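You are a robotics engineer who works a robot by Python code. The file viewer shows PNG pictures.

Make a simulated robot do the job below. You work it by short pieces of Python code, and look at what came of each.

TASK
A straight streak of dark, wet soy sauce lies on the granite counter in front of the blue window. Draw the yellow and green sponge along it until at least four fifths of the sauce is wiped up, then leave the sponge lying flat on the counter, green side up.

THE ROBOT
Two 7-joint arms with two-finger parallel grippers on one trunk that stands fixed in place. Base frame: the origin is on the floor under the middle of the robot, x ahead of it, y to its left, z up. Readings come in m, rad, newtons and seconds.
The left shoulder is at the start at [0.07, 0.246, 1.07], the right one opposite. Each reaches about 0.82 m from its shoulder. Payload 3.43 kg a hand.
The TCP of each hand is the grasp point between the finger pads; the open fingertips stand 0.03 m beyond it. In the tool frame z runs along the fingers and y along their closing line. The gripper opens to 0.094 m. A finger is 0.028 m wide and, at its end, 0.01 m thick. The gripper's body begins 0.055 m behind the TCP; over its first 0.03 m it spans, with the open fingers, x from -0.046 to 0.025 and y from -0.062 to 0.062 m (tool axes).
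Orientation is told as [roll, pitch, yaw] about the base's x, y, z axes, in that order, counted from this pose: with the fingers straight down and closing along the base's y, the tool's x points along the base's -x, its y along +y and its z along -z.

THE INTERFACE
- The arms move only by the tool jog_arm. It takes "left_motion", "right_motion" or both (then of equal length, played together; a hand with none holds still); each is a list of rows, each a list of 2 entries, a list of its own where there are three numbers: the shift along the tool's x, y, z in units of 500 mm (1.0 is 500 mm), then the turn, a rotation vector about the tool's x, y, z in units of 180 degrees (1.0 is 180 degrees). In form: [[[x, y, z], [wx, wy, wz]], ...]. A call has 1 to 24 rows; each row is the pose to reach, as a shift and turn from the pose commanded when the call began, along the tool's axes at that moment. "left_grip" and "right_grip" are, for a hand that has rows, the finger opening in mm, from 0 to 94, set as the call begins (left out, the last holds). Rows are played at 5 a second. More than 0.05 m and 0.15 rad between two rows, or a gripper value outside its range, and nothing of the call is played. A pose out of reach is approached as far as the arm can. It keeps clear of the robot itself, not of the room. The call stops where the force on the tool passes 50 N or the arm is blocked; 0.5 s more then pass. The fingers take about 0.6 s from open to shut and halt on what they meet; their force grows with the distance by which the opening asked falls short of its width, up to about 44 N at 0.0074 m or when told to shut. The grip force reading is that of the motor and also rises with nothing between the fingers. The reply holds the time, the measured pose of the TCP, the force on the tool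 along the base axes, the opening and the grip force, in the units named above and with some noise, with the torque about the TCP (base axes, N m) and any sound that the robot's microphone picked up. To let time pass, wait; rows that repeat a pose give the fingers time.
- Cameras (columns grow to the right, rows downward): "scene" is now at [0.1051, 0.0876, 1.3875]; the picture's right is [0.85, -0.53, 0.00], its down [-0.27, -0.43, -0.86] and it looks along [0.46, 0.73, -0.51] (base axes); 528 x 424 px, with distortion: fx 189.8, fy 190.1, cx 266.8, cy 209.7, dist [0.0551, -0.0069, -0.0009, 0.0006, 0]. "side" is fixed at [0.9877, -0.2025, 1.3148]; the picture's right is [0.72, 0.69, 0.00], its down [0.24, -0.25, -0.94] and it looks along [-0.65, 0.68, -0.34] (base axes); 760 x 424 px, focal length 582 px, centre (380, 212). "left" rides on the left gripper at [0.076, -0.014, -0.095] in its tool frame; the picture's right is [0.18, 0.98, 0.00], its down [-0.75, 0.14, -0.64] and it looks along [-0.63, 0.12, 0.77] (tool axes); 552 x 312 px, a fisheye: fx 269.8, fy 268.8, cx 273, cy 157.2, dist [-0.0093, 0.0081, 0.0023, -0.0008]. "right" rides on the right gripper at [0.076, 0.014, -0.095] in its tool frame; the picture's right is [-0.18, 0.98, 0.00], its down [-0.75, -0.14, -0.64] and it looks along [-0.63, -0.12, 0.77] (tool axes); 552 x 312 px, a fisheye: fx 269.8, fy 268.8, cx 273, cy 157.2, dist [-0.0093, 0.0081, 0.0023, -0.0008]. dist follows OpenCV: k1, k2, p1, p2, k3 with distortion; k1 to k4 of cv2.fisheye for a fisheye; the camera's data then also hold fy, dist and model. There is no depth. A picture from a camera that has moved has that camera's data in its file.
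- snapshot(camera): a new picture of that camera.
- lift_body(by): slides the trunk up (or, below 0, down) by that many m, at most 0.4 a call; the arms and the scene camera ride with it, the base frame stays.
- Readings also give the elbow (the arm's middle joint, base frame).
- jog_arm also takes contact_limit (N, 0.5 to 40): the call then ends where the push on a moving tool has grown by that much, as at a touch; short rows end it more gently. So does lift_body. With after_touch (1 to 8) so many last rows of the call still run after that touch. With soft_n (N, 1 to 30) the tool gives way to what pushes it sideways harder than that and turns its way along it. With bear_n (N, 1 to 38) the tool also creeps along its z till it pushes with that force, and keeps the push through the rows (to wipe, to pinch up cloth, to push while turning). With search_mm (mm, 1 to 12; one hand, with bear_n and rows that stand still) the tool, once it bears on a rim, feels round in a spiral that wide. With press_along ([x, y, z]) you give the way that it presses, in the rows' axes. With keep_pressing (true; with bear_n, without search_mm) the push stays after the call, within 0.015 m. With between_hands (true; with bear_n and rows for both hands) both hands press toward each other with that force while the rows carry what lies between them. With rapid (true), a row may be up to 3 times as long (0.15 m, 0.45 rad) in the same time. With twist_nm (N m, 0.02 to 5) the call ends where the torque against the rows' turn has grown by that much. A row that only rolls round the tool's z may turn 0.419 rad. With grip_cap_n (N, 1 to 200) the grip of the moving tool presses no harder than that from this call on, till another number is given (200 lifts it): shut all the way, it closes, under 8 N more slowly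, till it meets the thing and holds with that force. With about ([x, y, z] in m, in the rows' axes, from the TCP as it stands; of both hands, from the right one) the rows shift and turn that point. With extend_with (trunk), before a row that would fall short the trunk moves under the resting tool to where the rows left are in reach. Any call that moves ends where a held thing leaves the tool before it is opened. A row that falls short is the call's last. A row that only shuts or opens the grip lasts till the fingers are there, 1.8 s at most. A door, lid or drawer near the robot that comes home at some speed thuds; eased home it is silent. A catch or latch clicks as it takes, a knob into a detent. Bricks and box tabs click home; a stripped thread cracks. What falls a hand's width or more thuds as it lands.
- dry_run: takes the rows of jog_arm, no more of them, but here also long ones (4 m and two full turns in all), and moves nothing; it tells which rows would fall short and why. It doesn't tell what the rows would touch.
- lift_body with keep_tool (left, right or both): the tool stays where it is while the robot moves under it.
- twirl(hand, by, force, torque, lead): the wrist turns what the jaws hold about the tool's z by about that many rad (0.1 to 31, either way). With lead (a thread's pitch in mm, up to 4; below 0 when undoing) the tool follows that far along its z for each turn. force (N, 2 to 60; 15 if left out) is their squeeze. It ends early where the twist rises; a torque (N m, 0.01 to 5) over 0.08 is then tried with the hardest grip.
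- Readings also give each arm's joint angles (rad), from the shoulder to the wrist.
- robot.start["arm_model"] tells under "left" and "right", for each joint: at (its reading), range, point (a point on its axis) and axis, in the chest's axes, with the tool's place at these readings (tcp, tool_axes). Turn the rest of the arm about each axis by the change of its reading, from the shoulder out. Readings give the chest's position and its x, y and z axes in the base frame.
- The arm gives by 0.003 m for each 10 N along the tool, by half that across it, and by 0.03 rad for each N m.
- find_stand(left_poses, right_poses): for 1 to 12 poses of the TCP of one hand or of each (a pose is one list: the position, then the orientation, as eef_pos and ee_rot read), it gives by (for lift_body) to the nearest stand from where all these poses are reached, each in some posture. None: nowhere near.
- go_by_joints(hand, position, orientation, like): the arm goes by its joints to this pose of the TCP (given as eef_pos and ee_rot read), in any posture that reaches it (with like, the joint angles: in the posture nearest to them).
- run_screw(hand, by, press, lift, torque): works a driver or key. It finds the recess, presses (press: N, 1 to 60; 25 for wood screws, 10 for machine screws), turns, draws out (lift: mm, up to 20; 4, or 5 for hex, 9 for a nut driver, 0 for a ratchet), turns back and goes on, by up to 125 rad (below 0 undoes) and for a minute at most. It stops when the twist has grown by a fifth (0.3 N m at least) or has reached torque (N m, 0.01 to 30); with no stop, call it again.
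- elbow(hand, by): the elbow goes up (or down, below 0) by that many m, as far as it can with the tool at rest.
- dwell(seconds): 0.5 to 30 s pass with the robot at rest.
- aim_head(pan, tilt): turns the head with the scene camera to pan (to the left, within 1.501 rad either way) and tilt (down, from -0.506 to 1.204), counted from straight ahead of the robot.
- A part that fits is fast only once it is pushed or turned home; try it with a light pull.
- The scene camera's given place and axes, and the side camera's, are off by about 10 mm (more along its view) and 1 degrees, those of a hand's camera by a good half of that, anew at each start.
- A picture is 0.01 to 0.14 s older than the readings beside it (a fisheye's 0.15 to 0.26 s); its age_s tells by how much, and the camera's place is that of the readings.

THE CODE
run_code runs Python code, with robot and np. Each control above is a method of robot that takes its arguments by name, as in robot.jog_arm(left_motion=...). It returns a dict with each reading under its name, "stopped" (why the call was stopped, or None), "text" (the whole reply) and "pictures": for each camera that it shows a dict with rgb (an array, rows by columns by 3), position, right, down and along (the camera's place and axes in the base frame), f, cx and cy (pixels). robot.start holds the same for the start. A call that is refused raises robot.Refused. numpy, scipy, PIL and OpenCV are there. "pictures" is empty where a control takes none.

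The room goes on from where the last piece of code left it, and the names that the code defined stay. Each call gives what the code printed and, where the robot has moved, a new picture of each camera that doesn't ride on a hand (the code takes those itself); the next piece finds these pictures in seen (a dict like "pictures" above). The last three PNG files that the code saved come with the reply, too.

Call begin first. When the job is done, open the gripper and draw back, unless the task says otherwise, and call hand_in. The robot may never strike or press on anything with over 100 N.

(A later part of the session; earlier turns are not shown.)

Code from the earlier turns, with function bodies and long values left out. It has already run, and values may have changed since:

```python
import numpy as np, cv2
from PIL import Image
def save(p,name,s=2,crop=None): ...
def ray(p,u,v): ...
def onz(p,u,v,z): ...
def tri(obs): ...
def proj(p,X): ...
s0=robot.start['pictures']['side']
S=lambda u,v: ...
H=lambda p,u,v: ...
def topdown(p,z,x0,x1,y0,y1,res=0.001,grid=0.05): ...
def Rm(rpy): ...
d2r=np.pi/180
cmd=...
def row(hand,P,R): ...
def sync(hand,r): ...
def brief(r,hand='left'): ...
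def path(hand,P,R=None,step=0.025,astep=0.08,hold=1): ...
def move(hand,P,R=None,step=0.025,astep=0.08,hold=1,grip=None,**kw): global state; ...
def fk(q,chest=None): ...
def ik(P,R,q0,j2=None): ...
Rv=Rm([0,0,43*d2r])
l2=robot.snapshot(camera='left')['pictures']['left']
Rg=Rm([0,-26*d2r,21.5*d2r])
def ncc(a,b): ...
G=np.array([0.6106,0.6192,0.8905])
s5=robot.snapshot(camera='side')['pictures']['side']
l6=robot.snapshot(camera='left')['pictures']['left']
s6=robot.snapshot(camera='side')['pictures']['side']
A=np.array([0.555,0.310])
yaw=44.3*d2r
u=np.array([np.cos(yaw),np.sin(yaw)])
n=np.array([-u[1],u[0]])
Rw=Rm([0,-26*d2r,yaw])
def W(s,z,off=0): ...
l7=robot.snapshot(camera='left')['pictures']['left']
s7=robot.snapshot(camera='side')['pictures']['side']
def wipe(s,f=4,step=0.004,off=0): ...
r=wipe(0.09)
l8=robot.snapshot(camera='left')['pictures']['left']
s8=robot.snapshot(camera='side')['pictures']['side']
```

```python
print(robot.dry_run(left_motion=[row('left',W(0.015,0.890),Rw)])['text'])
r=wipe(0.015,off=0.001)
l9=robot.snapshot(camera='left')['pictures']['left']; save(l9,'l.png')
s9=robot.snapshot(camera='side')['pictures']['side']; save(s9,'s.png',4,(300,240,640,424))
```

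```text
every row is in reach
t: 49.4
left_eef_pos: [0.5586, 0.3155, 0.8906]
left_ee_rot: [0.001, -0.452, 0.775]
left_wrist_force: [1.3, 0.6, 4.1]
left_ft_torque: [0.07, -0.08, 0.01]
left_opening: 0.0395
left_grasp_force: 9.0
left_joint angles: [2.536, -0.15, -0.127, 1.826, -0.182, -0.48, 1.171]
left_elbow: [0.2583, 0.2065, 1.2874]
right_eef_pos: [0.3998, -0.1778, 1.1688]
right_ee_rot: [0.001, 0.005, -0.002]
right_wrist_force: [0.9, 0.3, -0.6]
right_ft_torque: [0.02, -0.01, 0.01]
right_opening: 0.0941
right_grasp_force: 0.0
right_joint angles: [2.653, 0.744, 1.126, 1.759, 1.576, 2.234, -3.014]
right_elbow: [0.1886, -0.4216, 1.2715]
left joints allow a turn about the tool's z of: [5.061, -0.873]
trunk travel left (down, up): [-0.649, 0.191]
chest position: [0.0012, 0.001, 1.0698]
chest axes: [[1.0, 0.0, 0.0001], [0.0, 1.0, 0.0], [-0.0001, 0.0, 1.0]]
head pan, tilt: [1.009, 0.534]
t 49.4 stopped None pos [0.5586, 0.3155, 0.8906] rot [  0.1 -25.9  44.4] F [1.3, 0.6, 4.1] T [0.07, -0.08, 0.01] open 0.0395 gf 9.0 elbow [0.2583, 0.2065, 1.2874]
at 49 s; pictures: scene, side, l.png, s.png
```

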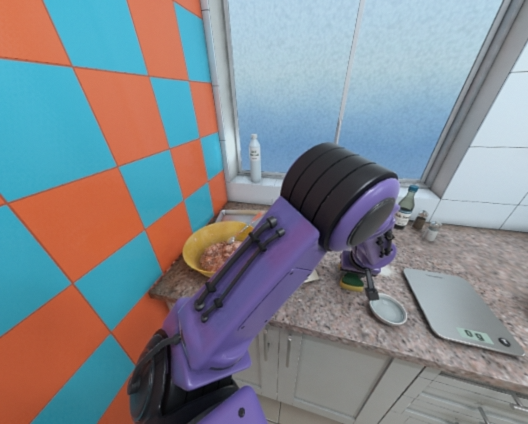

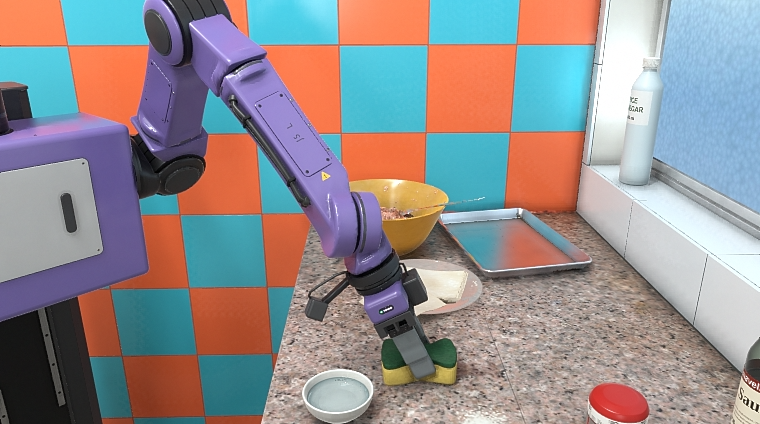

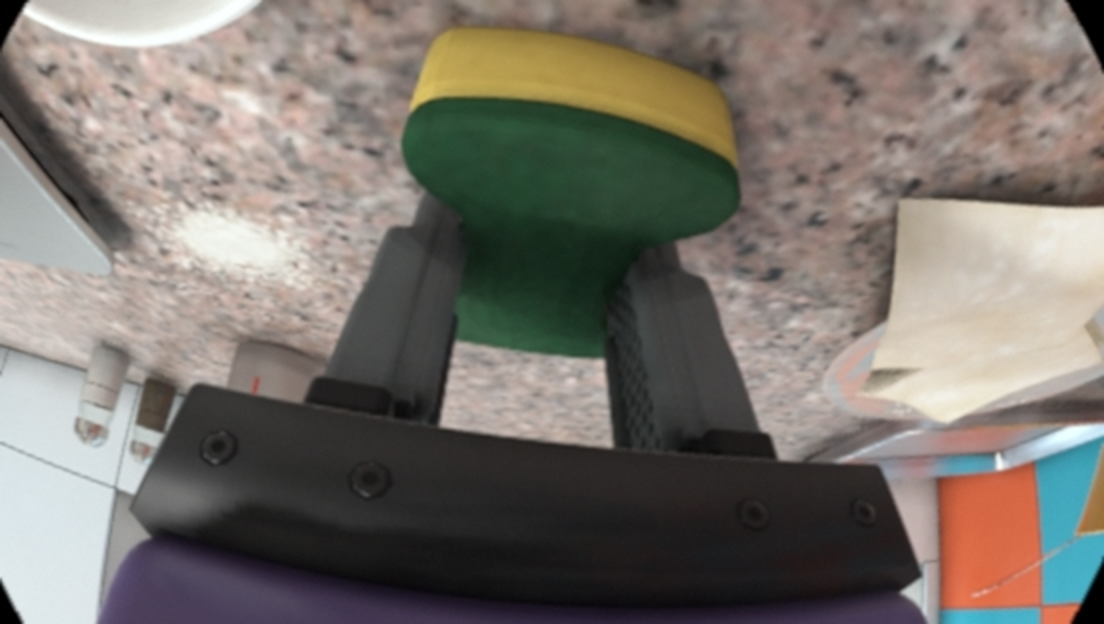

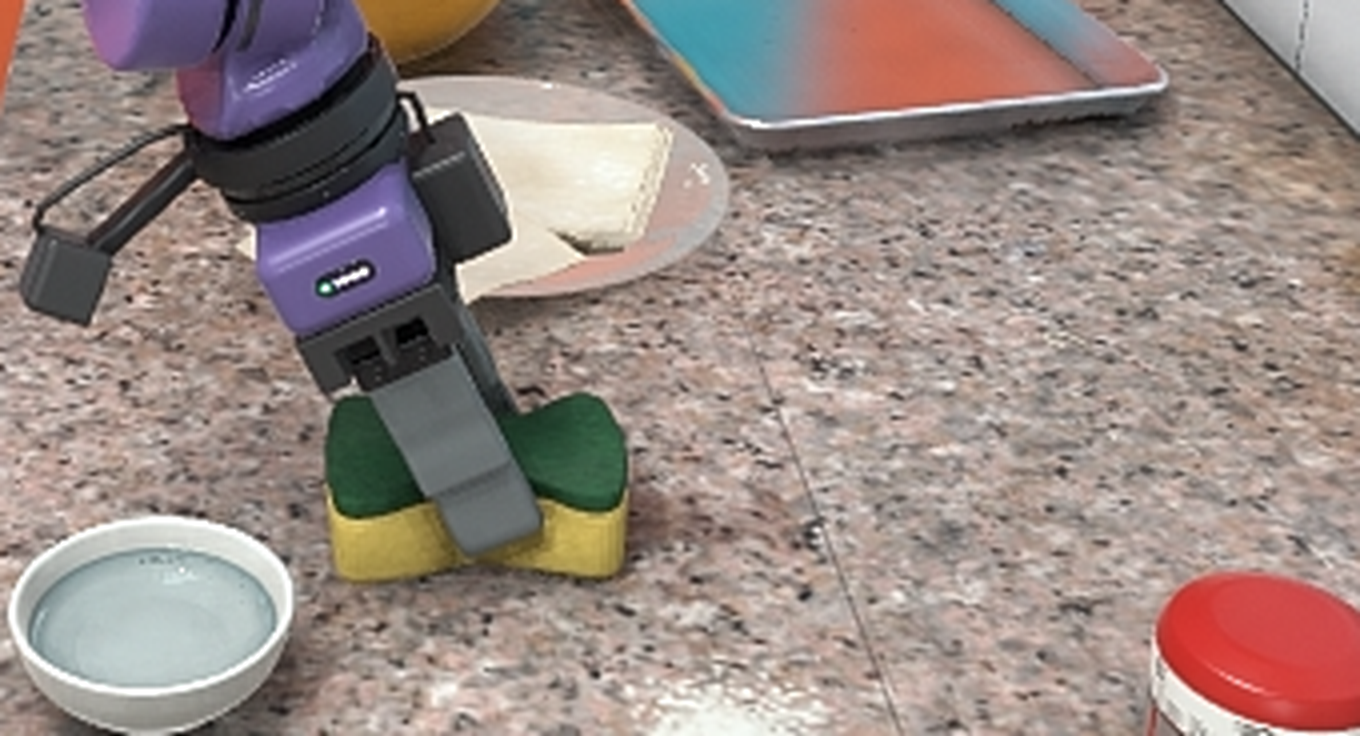

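```python
import io,contextlib
for s in (0.09,0.17):
    with contextlib.redirect_stdout(io.StringIO()): r=wipe(s)
    brief(r)
    if r['stopped']: break
s10=robot.snapshot(camera='side')['pictures']['side']
a=s0['rgb'][320:424,290:640];b=s10['rgb'][320:424,290:640]
Image.fromarray(np.vstack([a,b])).resize((1400,832),Image.LANCZOS).save('s.png')
```

```text
t 53.6 stopped None pos [0.612, 0.3646, 0.8905] rot [ -0.5 -25.8  44.8] F [-1.4, -1.6, 4.2] T [-0.01, 0.01, -0.04] open 0.0395 gf 8.9 elbow [0.2913, 0.2491, 1.2598]
t 58.2 stopped None pos [0.6698, 0.4219, 0.8901] rot [  0.1 -25.8  44. ] F [-1.1, -1.6, 4.6] T [-0.01, 0.02, -0.01] open 0.0395 gf 8.5 elbow [0.3209, 0.2973, 1.2115]
at 58 s; pictures: scene, side, s.png
```

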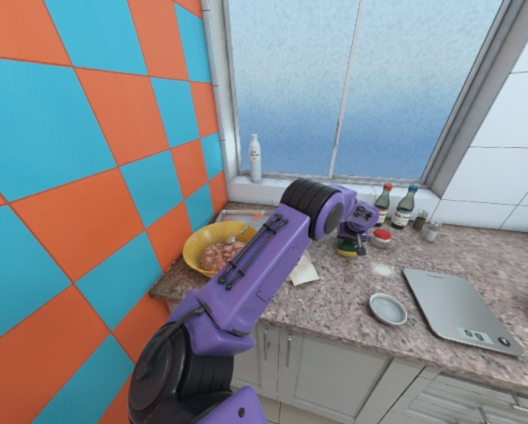

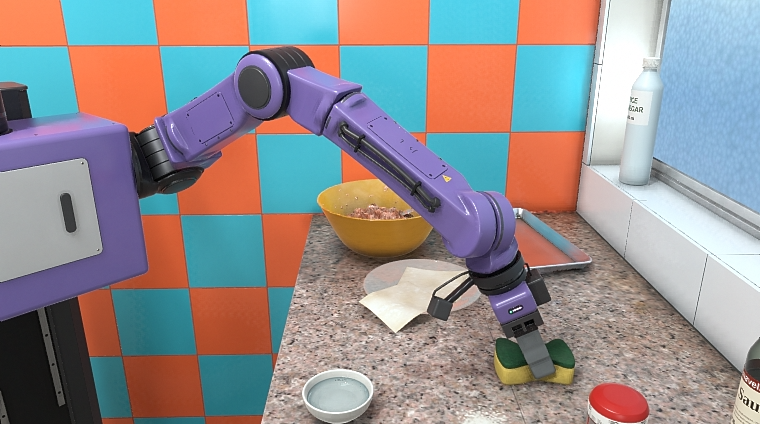

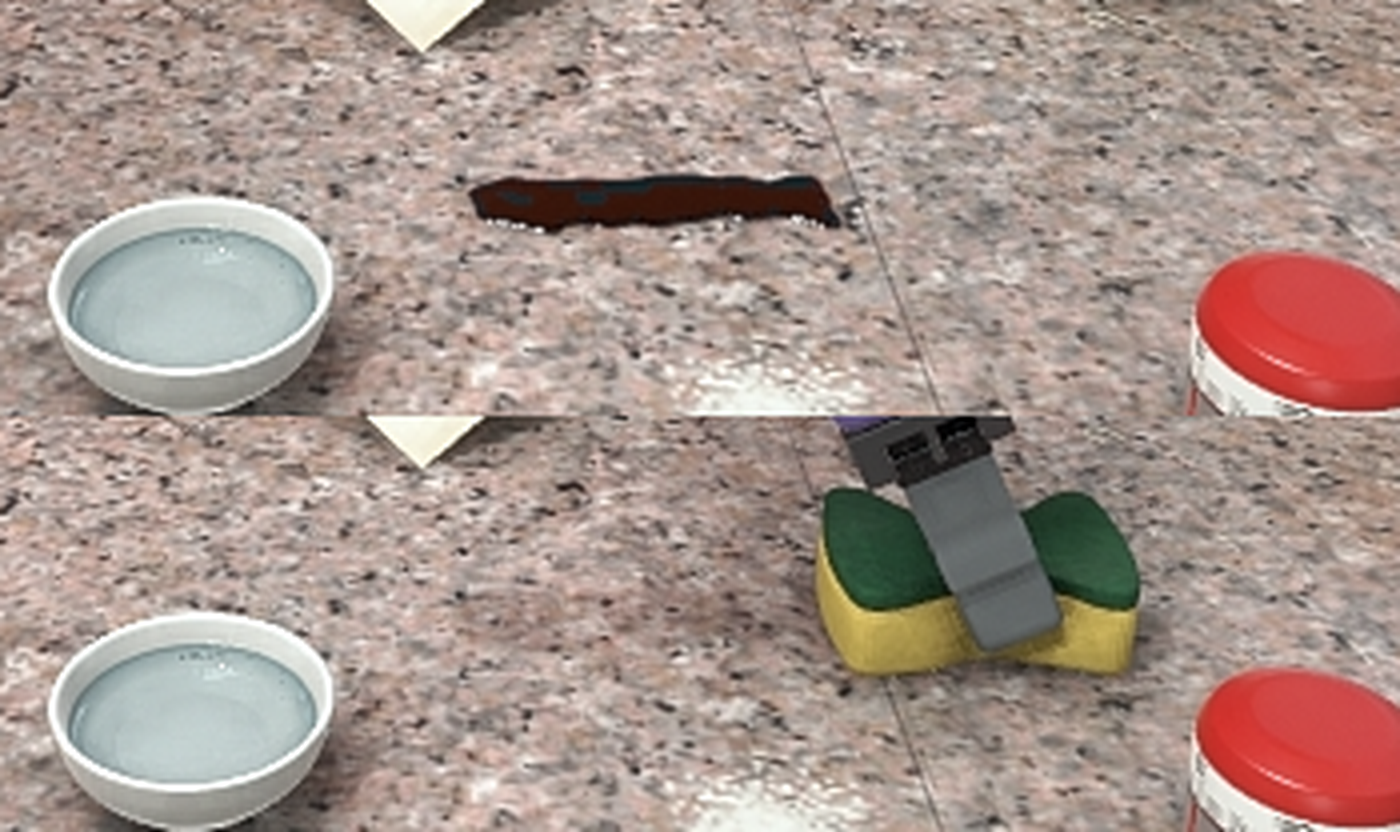

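```python
r=move('left',W(0.17,0.935),Rw,step=0.008)
print(robot.dry_run(left_motion=[row('left',[0.6106,0.6192,0.93],Rg),row('left',[0.6106,0.6192,0.888],Rg)])['text'])
r=move('left',[0.6106,0.6192,0.93],Rg,step=0.015,astep=0.05)
s11=robot.snapshot(camera='side')['pictures']['side']
a=s0['rgb'][320:424,290:640];b=s11['rgb'][320:424,290:640]
Image.fromarray(np.vstack([a,b])).resize((1400,832),Image.LANCZOS).save('s.png')
l11=robot.snapshot(camera='left')['pictures']['left']; save(l11,'l.png')
```

```text
t 59.9 stopped None pos [0.673, 0.4214, 0.9341] rot [  0.4 -26.2  43.9] F [-0.7, 0.7, 0.1] T [0.01, -0.01, -0.01] open 0.0392 gf 8.1 elbow [0.3079, 0.2942, 1.2275]
every row is in reach
t 63.4 stopped None pos [0.6126, 0.62, 0.9291] rot [  0.3 -26.1  21.3] F [-0.3, 0.0, -0.1] T [0.01, 0.0, 0.04] open 0.0392 gf 7.5 elbow [0.2458, 0.4418, 1.1929]
at 63 s; pictures: scene, side, s.png, l.png
```

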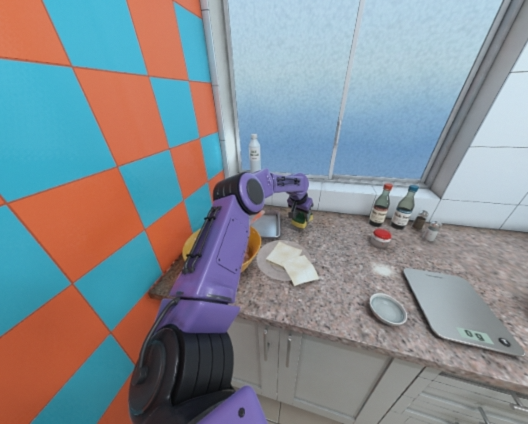

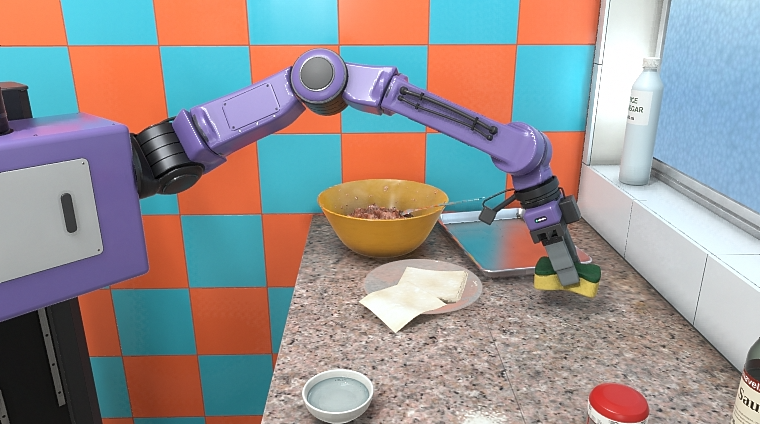

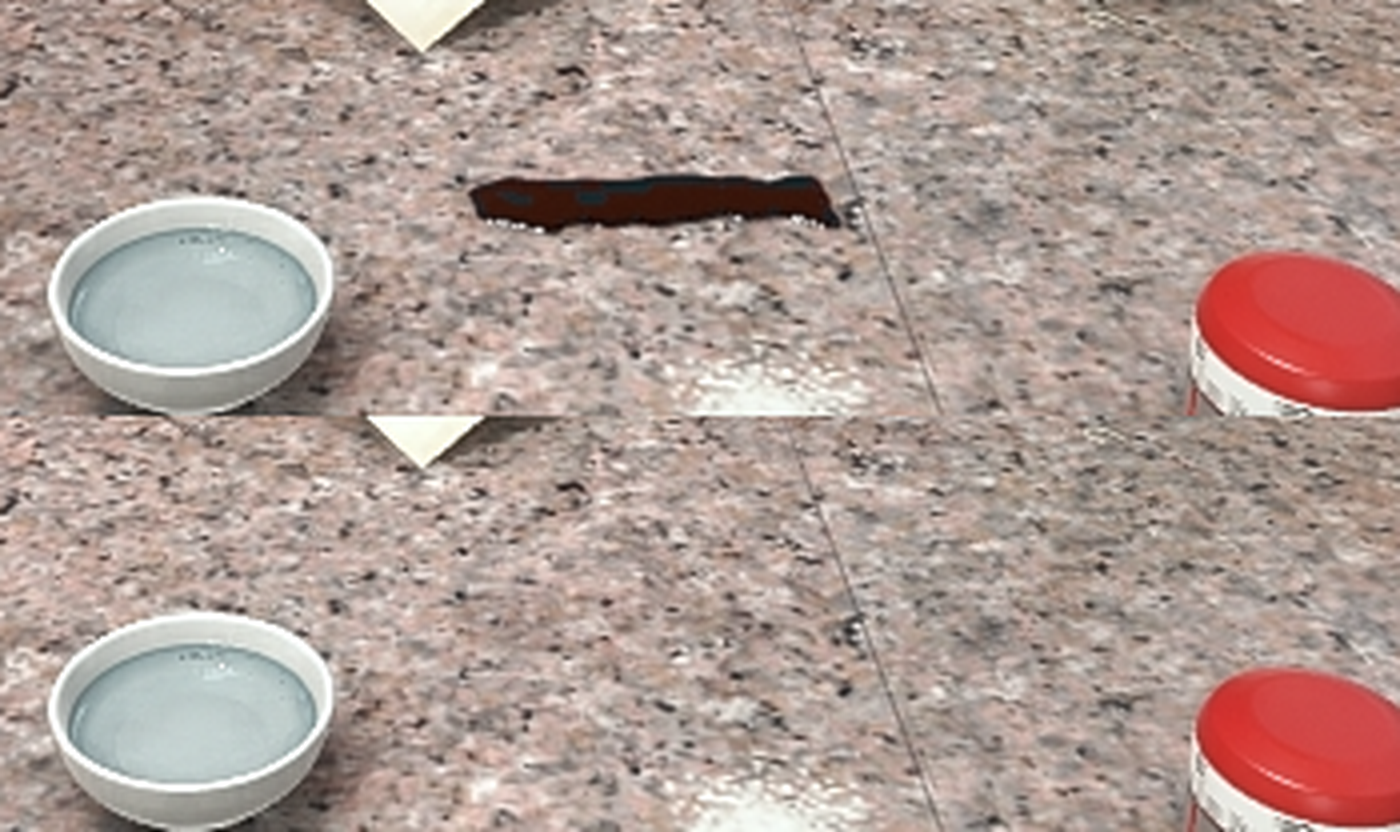

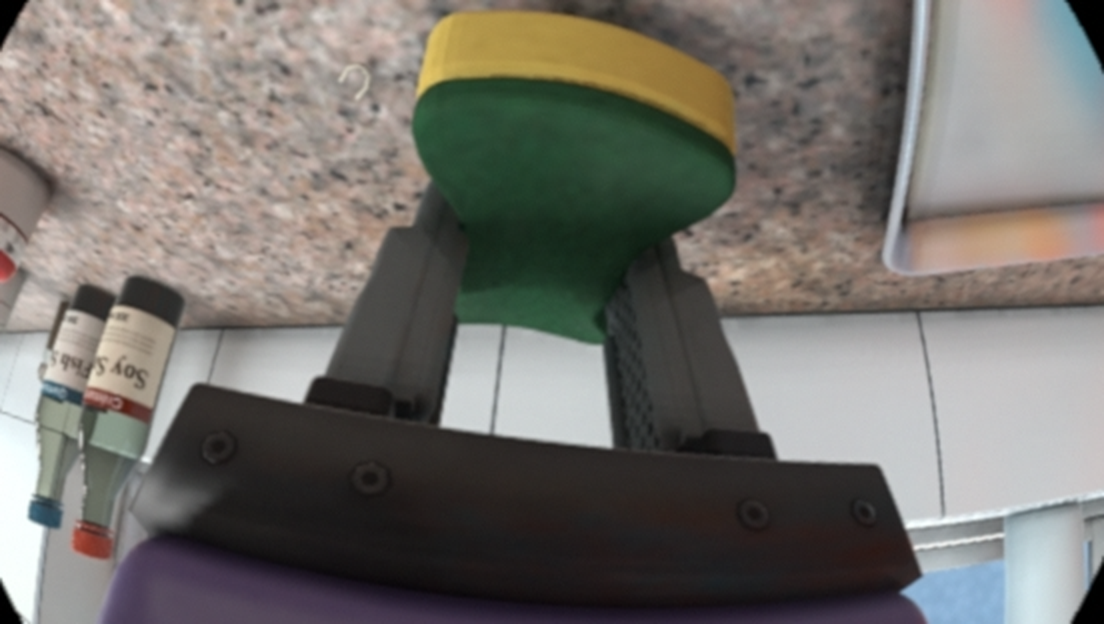

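```python
Pd=np.array([0.6106,0.6192,0.8925])
with contextlib.redirect_stdout(io.StringIO()): r=move('left',Pd,Rg,step=0.003,contact_limit=4,hold=2)
brief(r)
Pn=cmd['left'][0].copy()
for g in (50,62,76,94):
    r=move('left',Pn,Rg,hold=1,grip=g)
s12=robot.snapshot(camera='side')['pictures']['side']; save(s12,'s0.png',6,(480,220,640,340))
r=move('left',Pn+[-0.005,-0.003,0.07],Rg,step=0.01)
l12=robot.snapshot(camera='left')['pictures']['left']; save(l12,'l.png')
s13=robot.snapshot(camera='side')['pictures']['side']; save(s13,'s.png',6,(480,220,640,340))
```

```text
t 66.6 stopped None pos [0.6131, 0.6208, 0.894] rot [  0.3 -26.2  21.3] F [-0.6, 0.3, 2.8] T [0.01, 0.0, -0.04] open 0.0397 gf 7.7 elbow [0.2538, 0.4427, 1.1759]
t 67.4 stopped None pos [0.6146, 0.6204, 0.8917] rot [  0.3 -26.2  21.3] F [0.6, 0.0, 0.9] T [-0.02, 0.01, 0.02] open 0.0497 gf 5.9 elbow [0.2538, 0.4427, 1.1759]
t 68.2 stopped None pos [0.6147, 0.6206, 0.8914] rot [  0.3 -26.2  21.3] F [0.6, -0.4, 0.3] T [-0.01, 0.01, -0.01] open 0.0621 gf 1.9 elbow [0.2538, 0.4427, 1.1759]
t 69.0 stopped None pos [0.6136, 0.6201, 0.8917] rot [  0.3 -26.2  21.3] F [0.1, 0.4, -0.1] T [0.01, 0.0, 0.02] open 0.076 gf 0.0 elbow [0.2556, 0.4442, 1.1781]
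t 69.8 stopped None pos [0.6137, 0.6202, 0.8914] rot [  0.3 -26.2  21.3] F [-0.8, -0.2, 0.2] T [0.01, 0.01, 0.0] open 0.094 gf 0.0 elbow [0.2556, 0.4442, 1.1781]
t 71.9 stopped None pos [0.6075, 0.6164, 0.964] rot [  0.2 -26.2  21.3] F [0.0, 0.4, 0.9] T [0.01, -0.05, -0.01] open 0.094 gf 0.0 elbow [0.2381, 0.4389, 1.2084]
at 72 s; pictures: scene, side, s0.png, l.png, s.png
```

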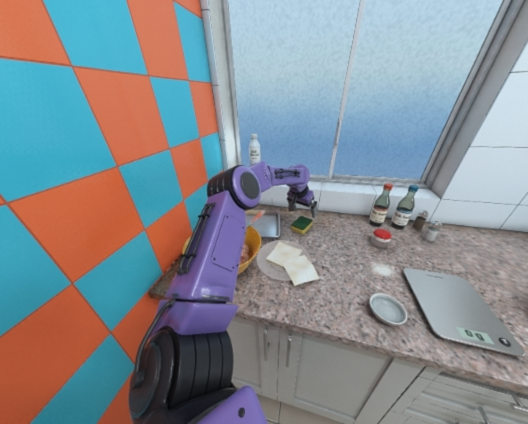

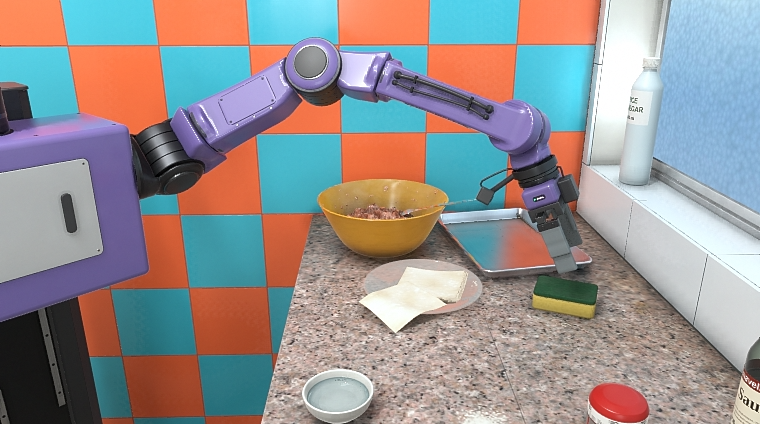

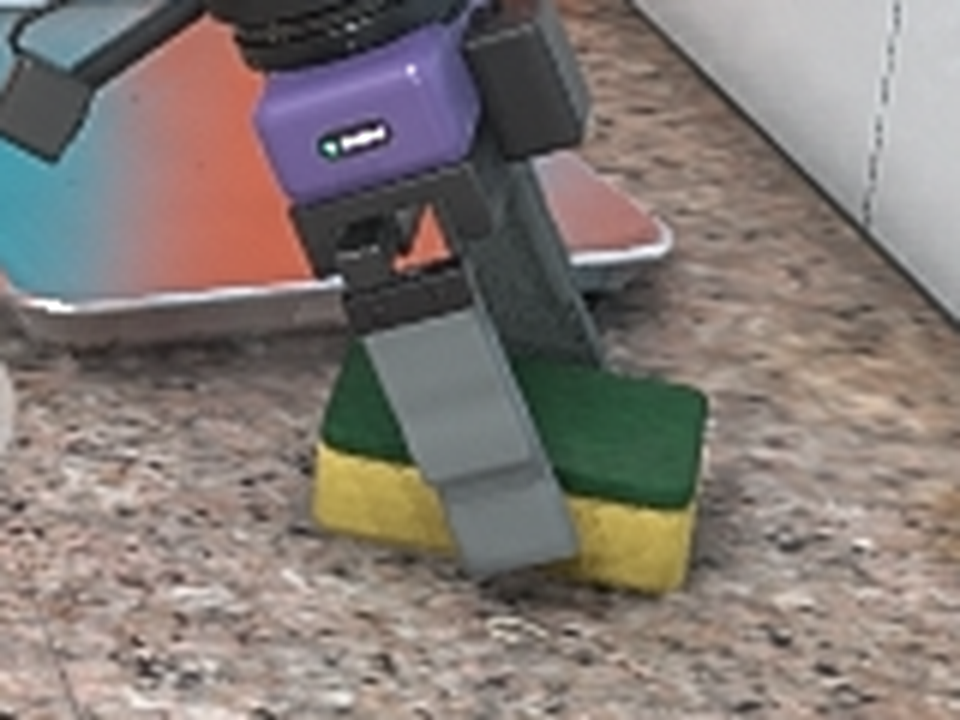

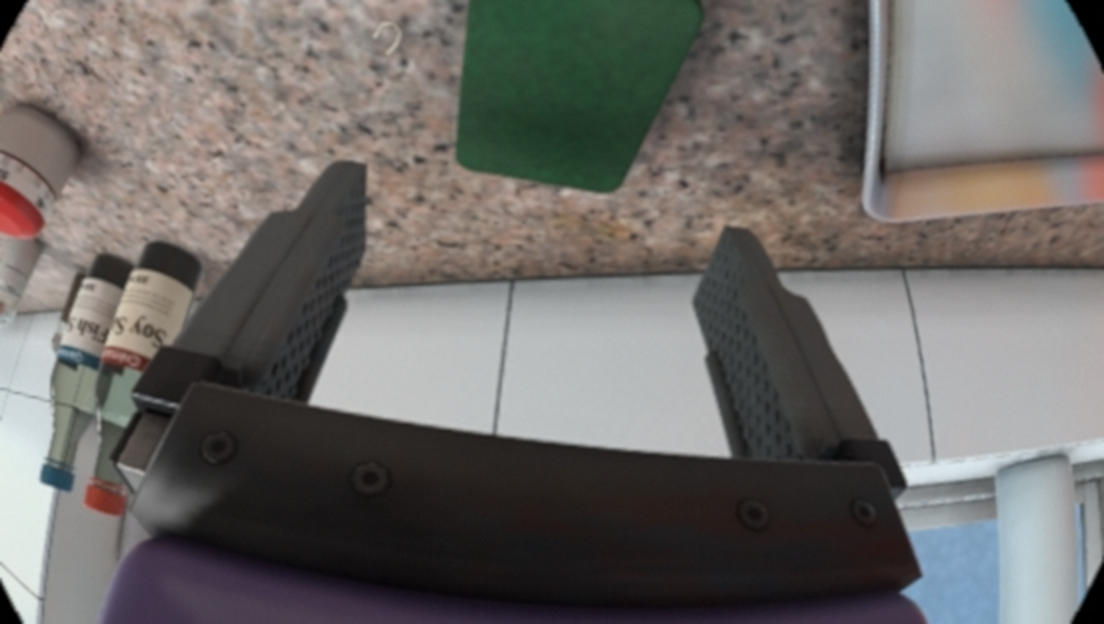

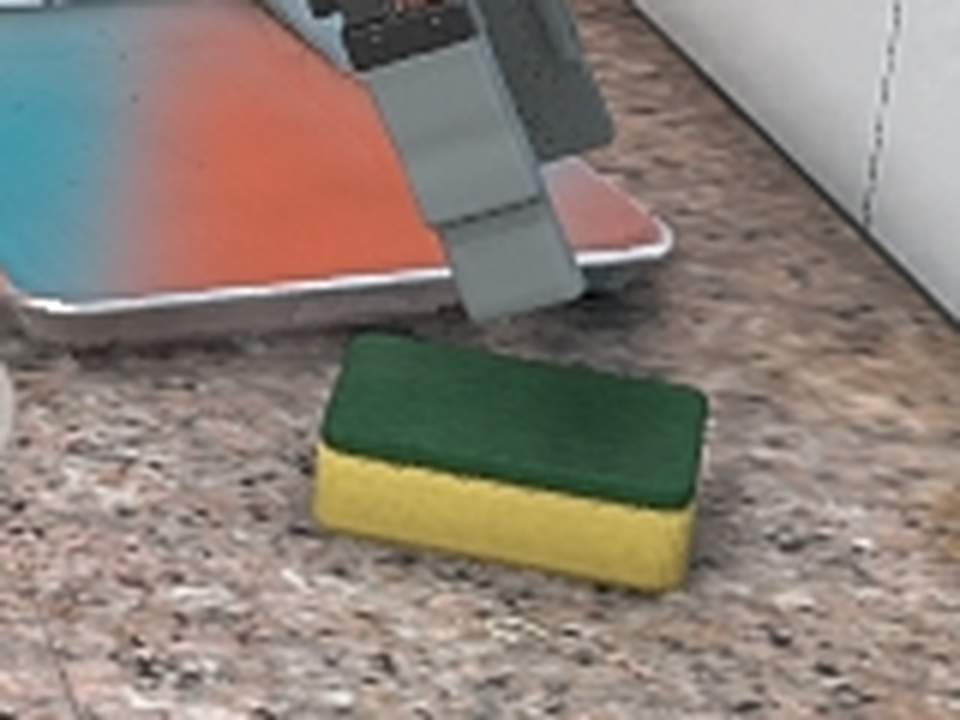

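```python
r=move('left',[0.58,0.57,1.02],Rg,step=0.015)
rows,_,_=path('left',[0.57,0.32,1.0],Rv); print(robot.dry_run(left_motion=rows)['text'])
r=move('left',[0.57,0.32,1.0],Rv,step=0.02,astep=0.06,hold=2)
l14=robot.snapshot(camera='left')['pictures']['left']
Image.fromarray(np.vstack([l2['rgb'][:200],l14['rgb'][:200]])).resize((1380,1000),Image.LANCZOS).save('l.png')
Re=Rm([0,0,20*d2r])
rows,_,_=path('left',[0.47,0.42,1.11],Re); t=robot.dry_run(left_motion=rows)['text'];print(t)
if 'every row' in t: r=move('left',[0.47,0.42,1.11],Re,step=0.02,astep=0.06)
s14=robot.snapshot(camera='side')['pictures']['side']
Image.fromarray(np.vstack([s0['rgb'][170:424,260:760],s14['rgb'][170:424,260:760]])).resize((1000,1016),Image.LANCZOS).save('s.png')
```

```text
t 73.7 stopped None pos [0.5822, 0.5719, 1.019] rot [  0.3 -26.2  21.3] F [-0.7, -0.1, 0.2] T [0.01, 0.01, 0.03] open 0.094 gf 0.1 elbow [0.1996, 0.4195, 1.2595]
every row is in reach
t 76.9 stopped None pos [0.5721, 0.3213, 0.9961] rot [-0.1 -0.3 42.9] F [-0.6, 0.0, -0.1] T [0.03, 0.0, 0.01] open 0.094 gf 0.0 elbow [0.2545, 0.3015, 1.2873]
every row is in reach
t 79.4 stopped None pos [0.4716, 0.4219, 1.1072] rot [ 0.  -0.2 20. ] F [0.0, -0.1, -0.4] T [-0.03, 0.01, 0.01] open 0.094 gf 0.0 elbow [0.1496, 0.327, 1.335]
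at 79 s; pictures: scene, side, l.png, s.png
```

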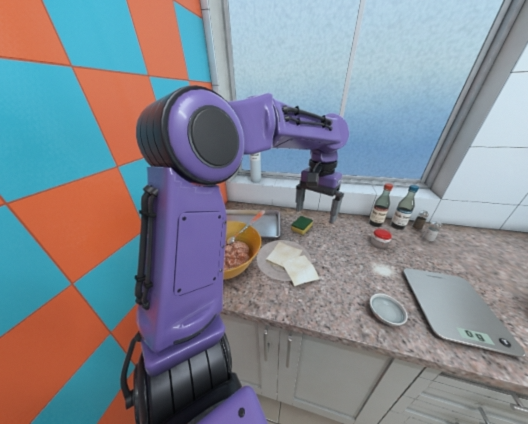

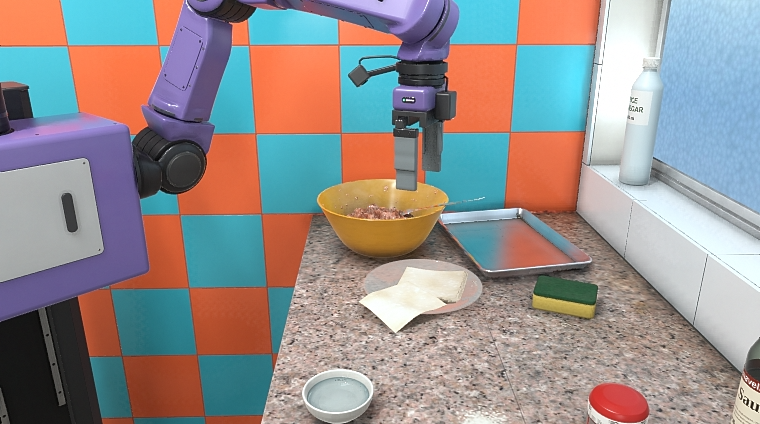

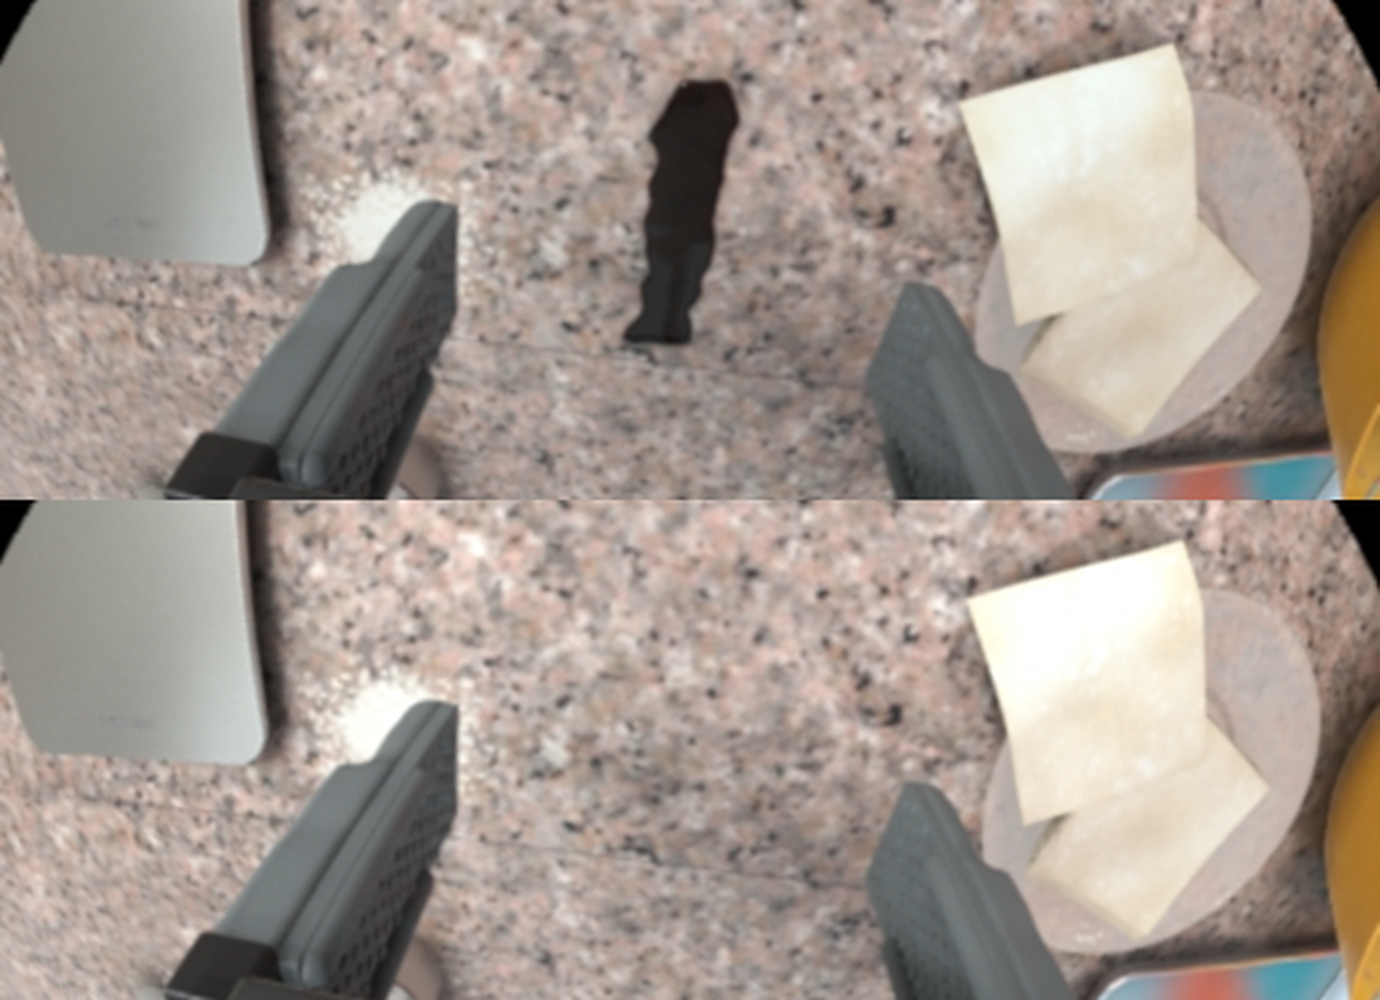

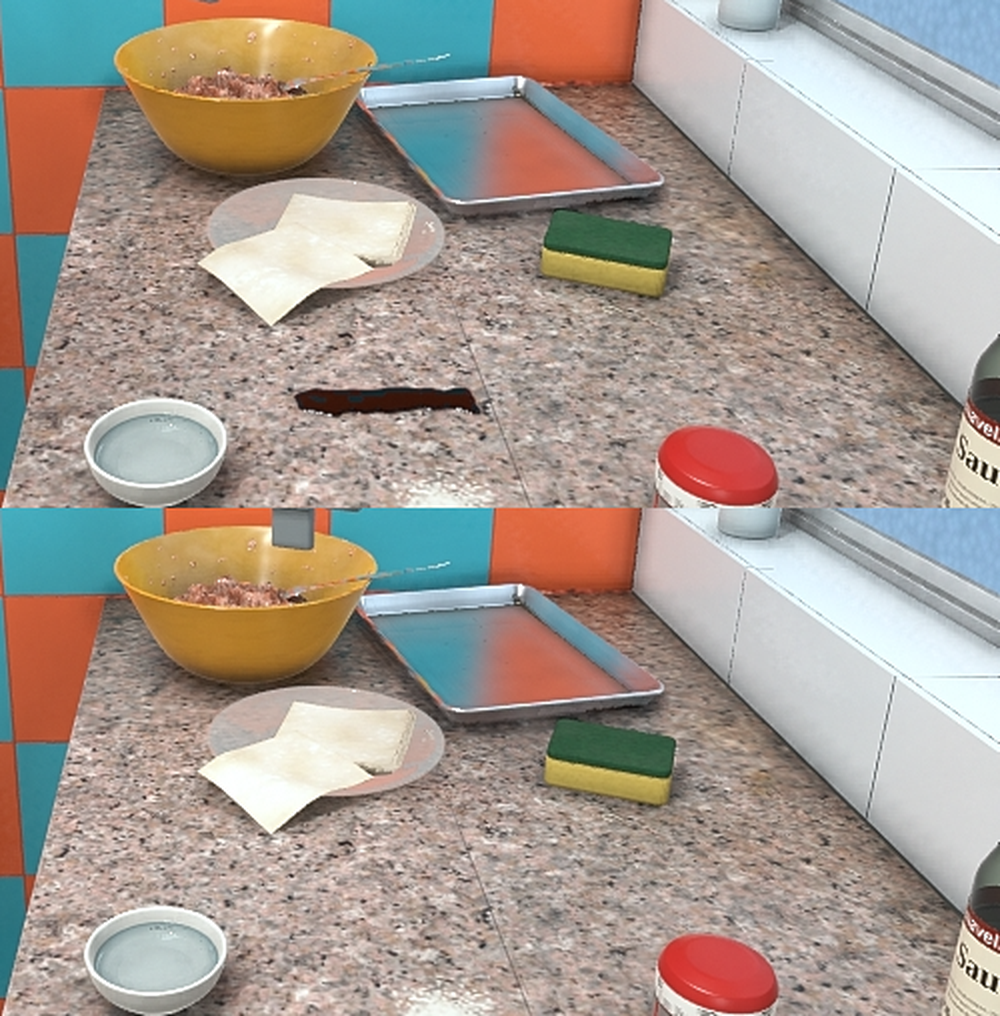

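Request:
hand_in()

```text
Handed in.
```

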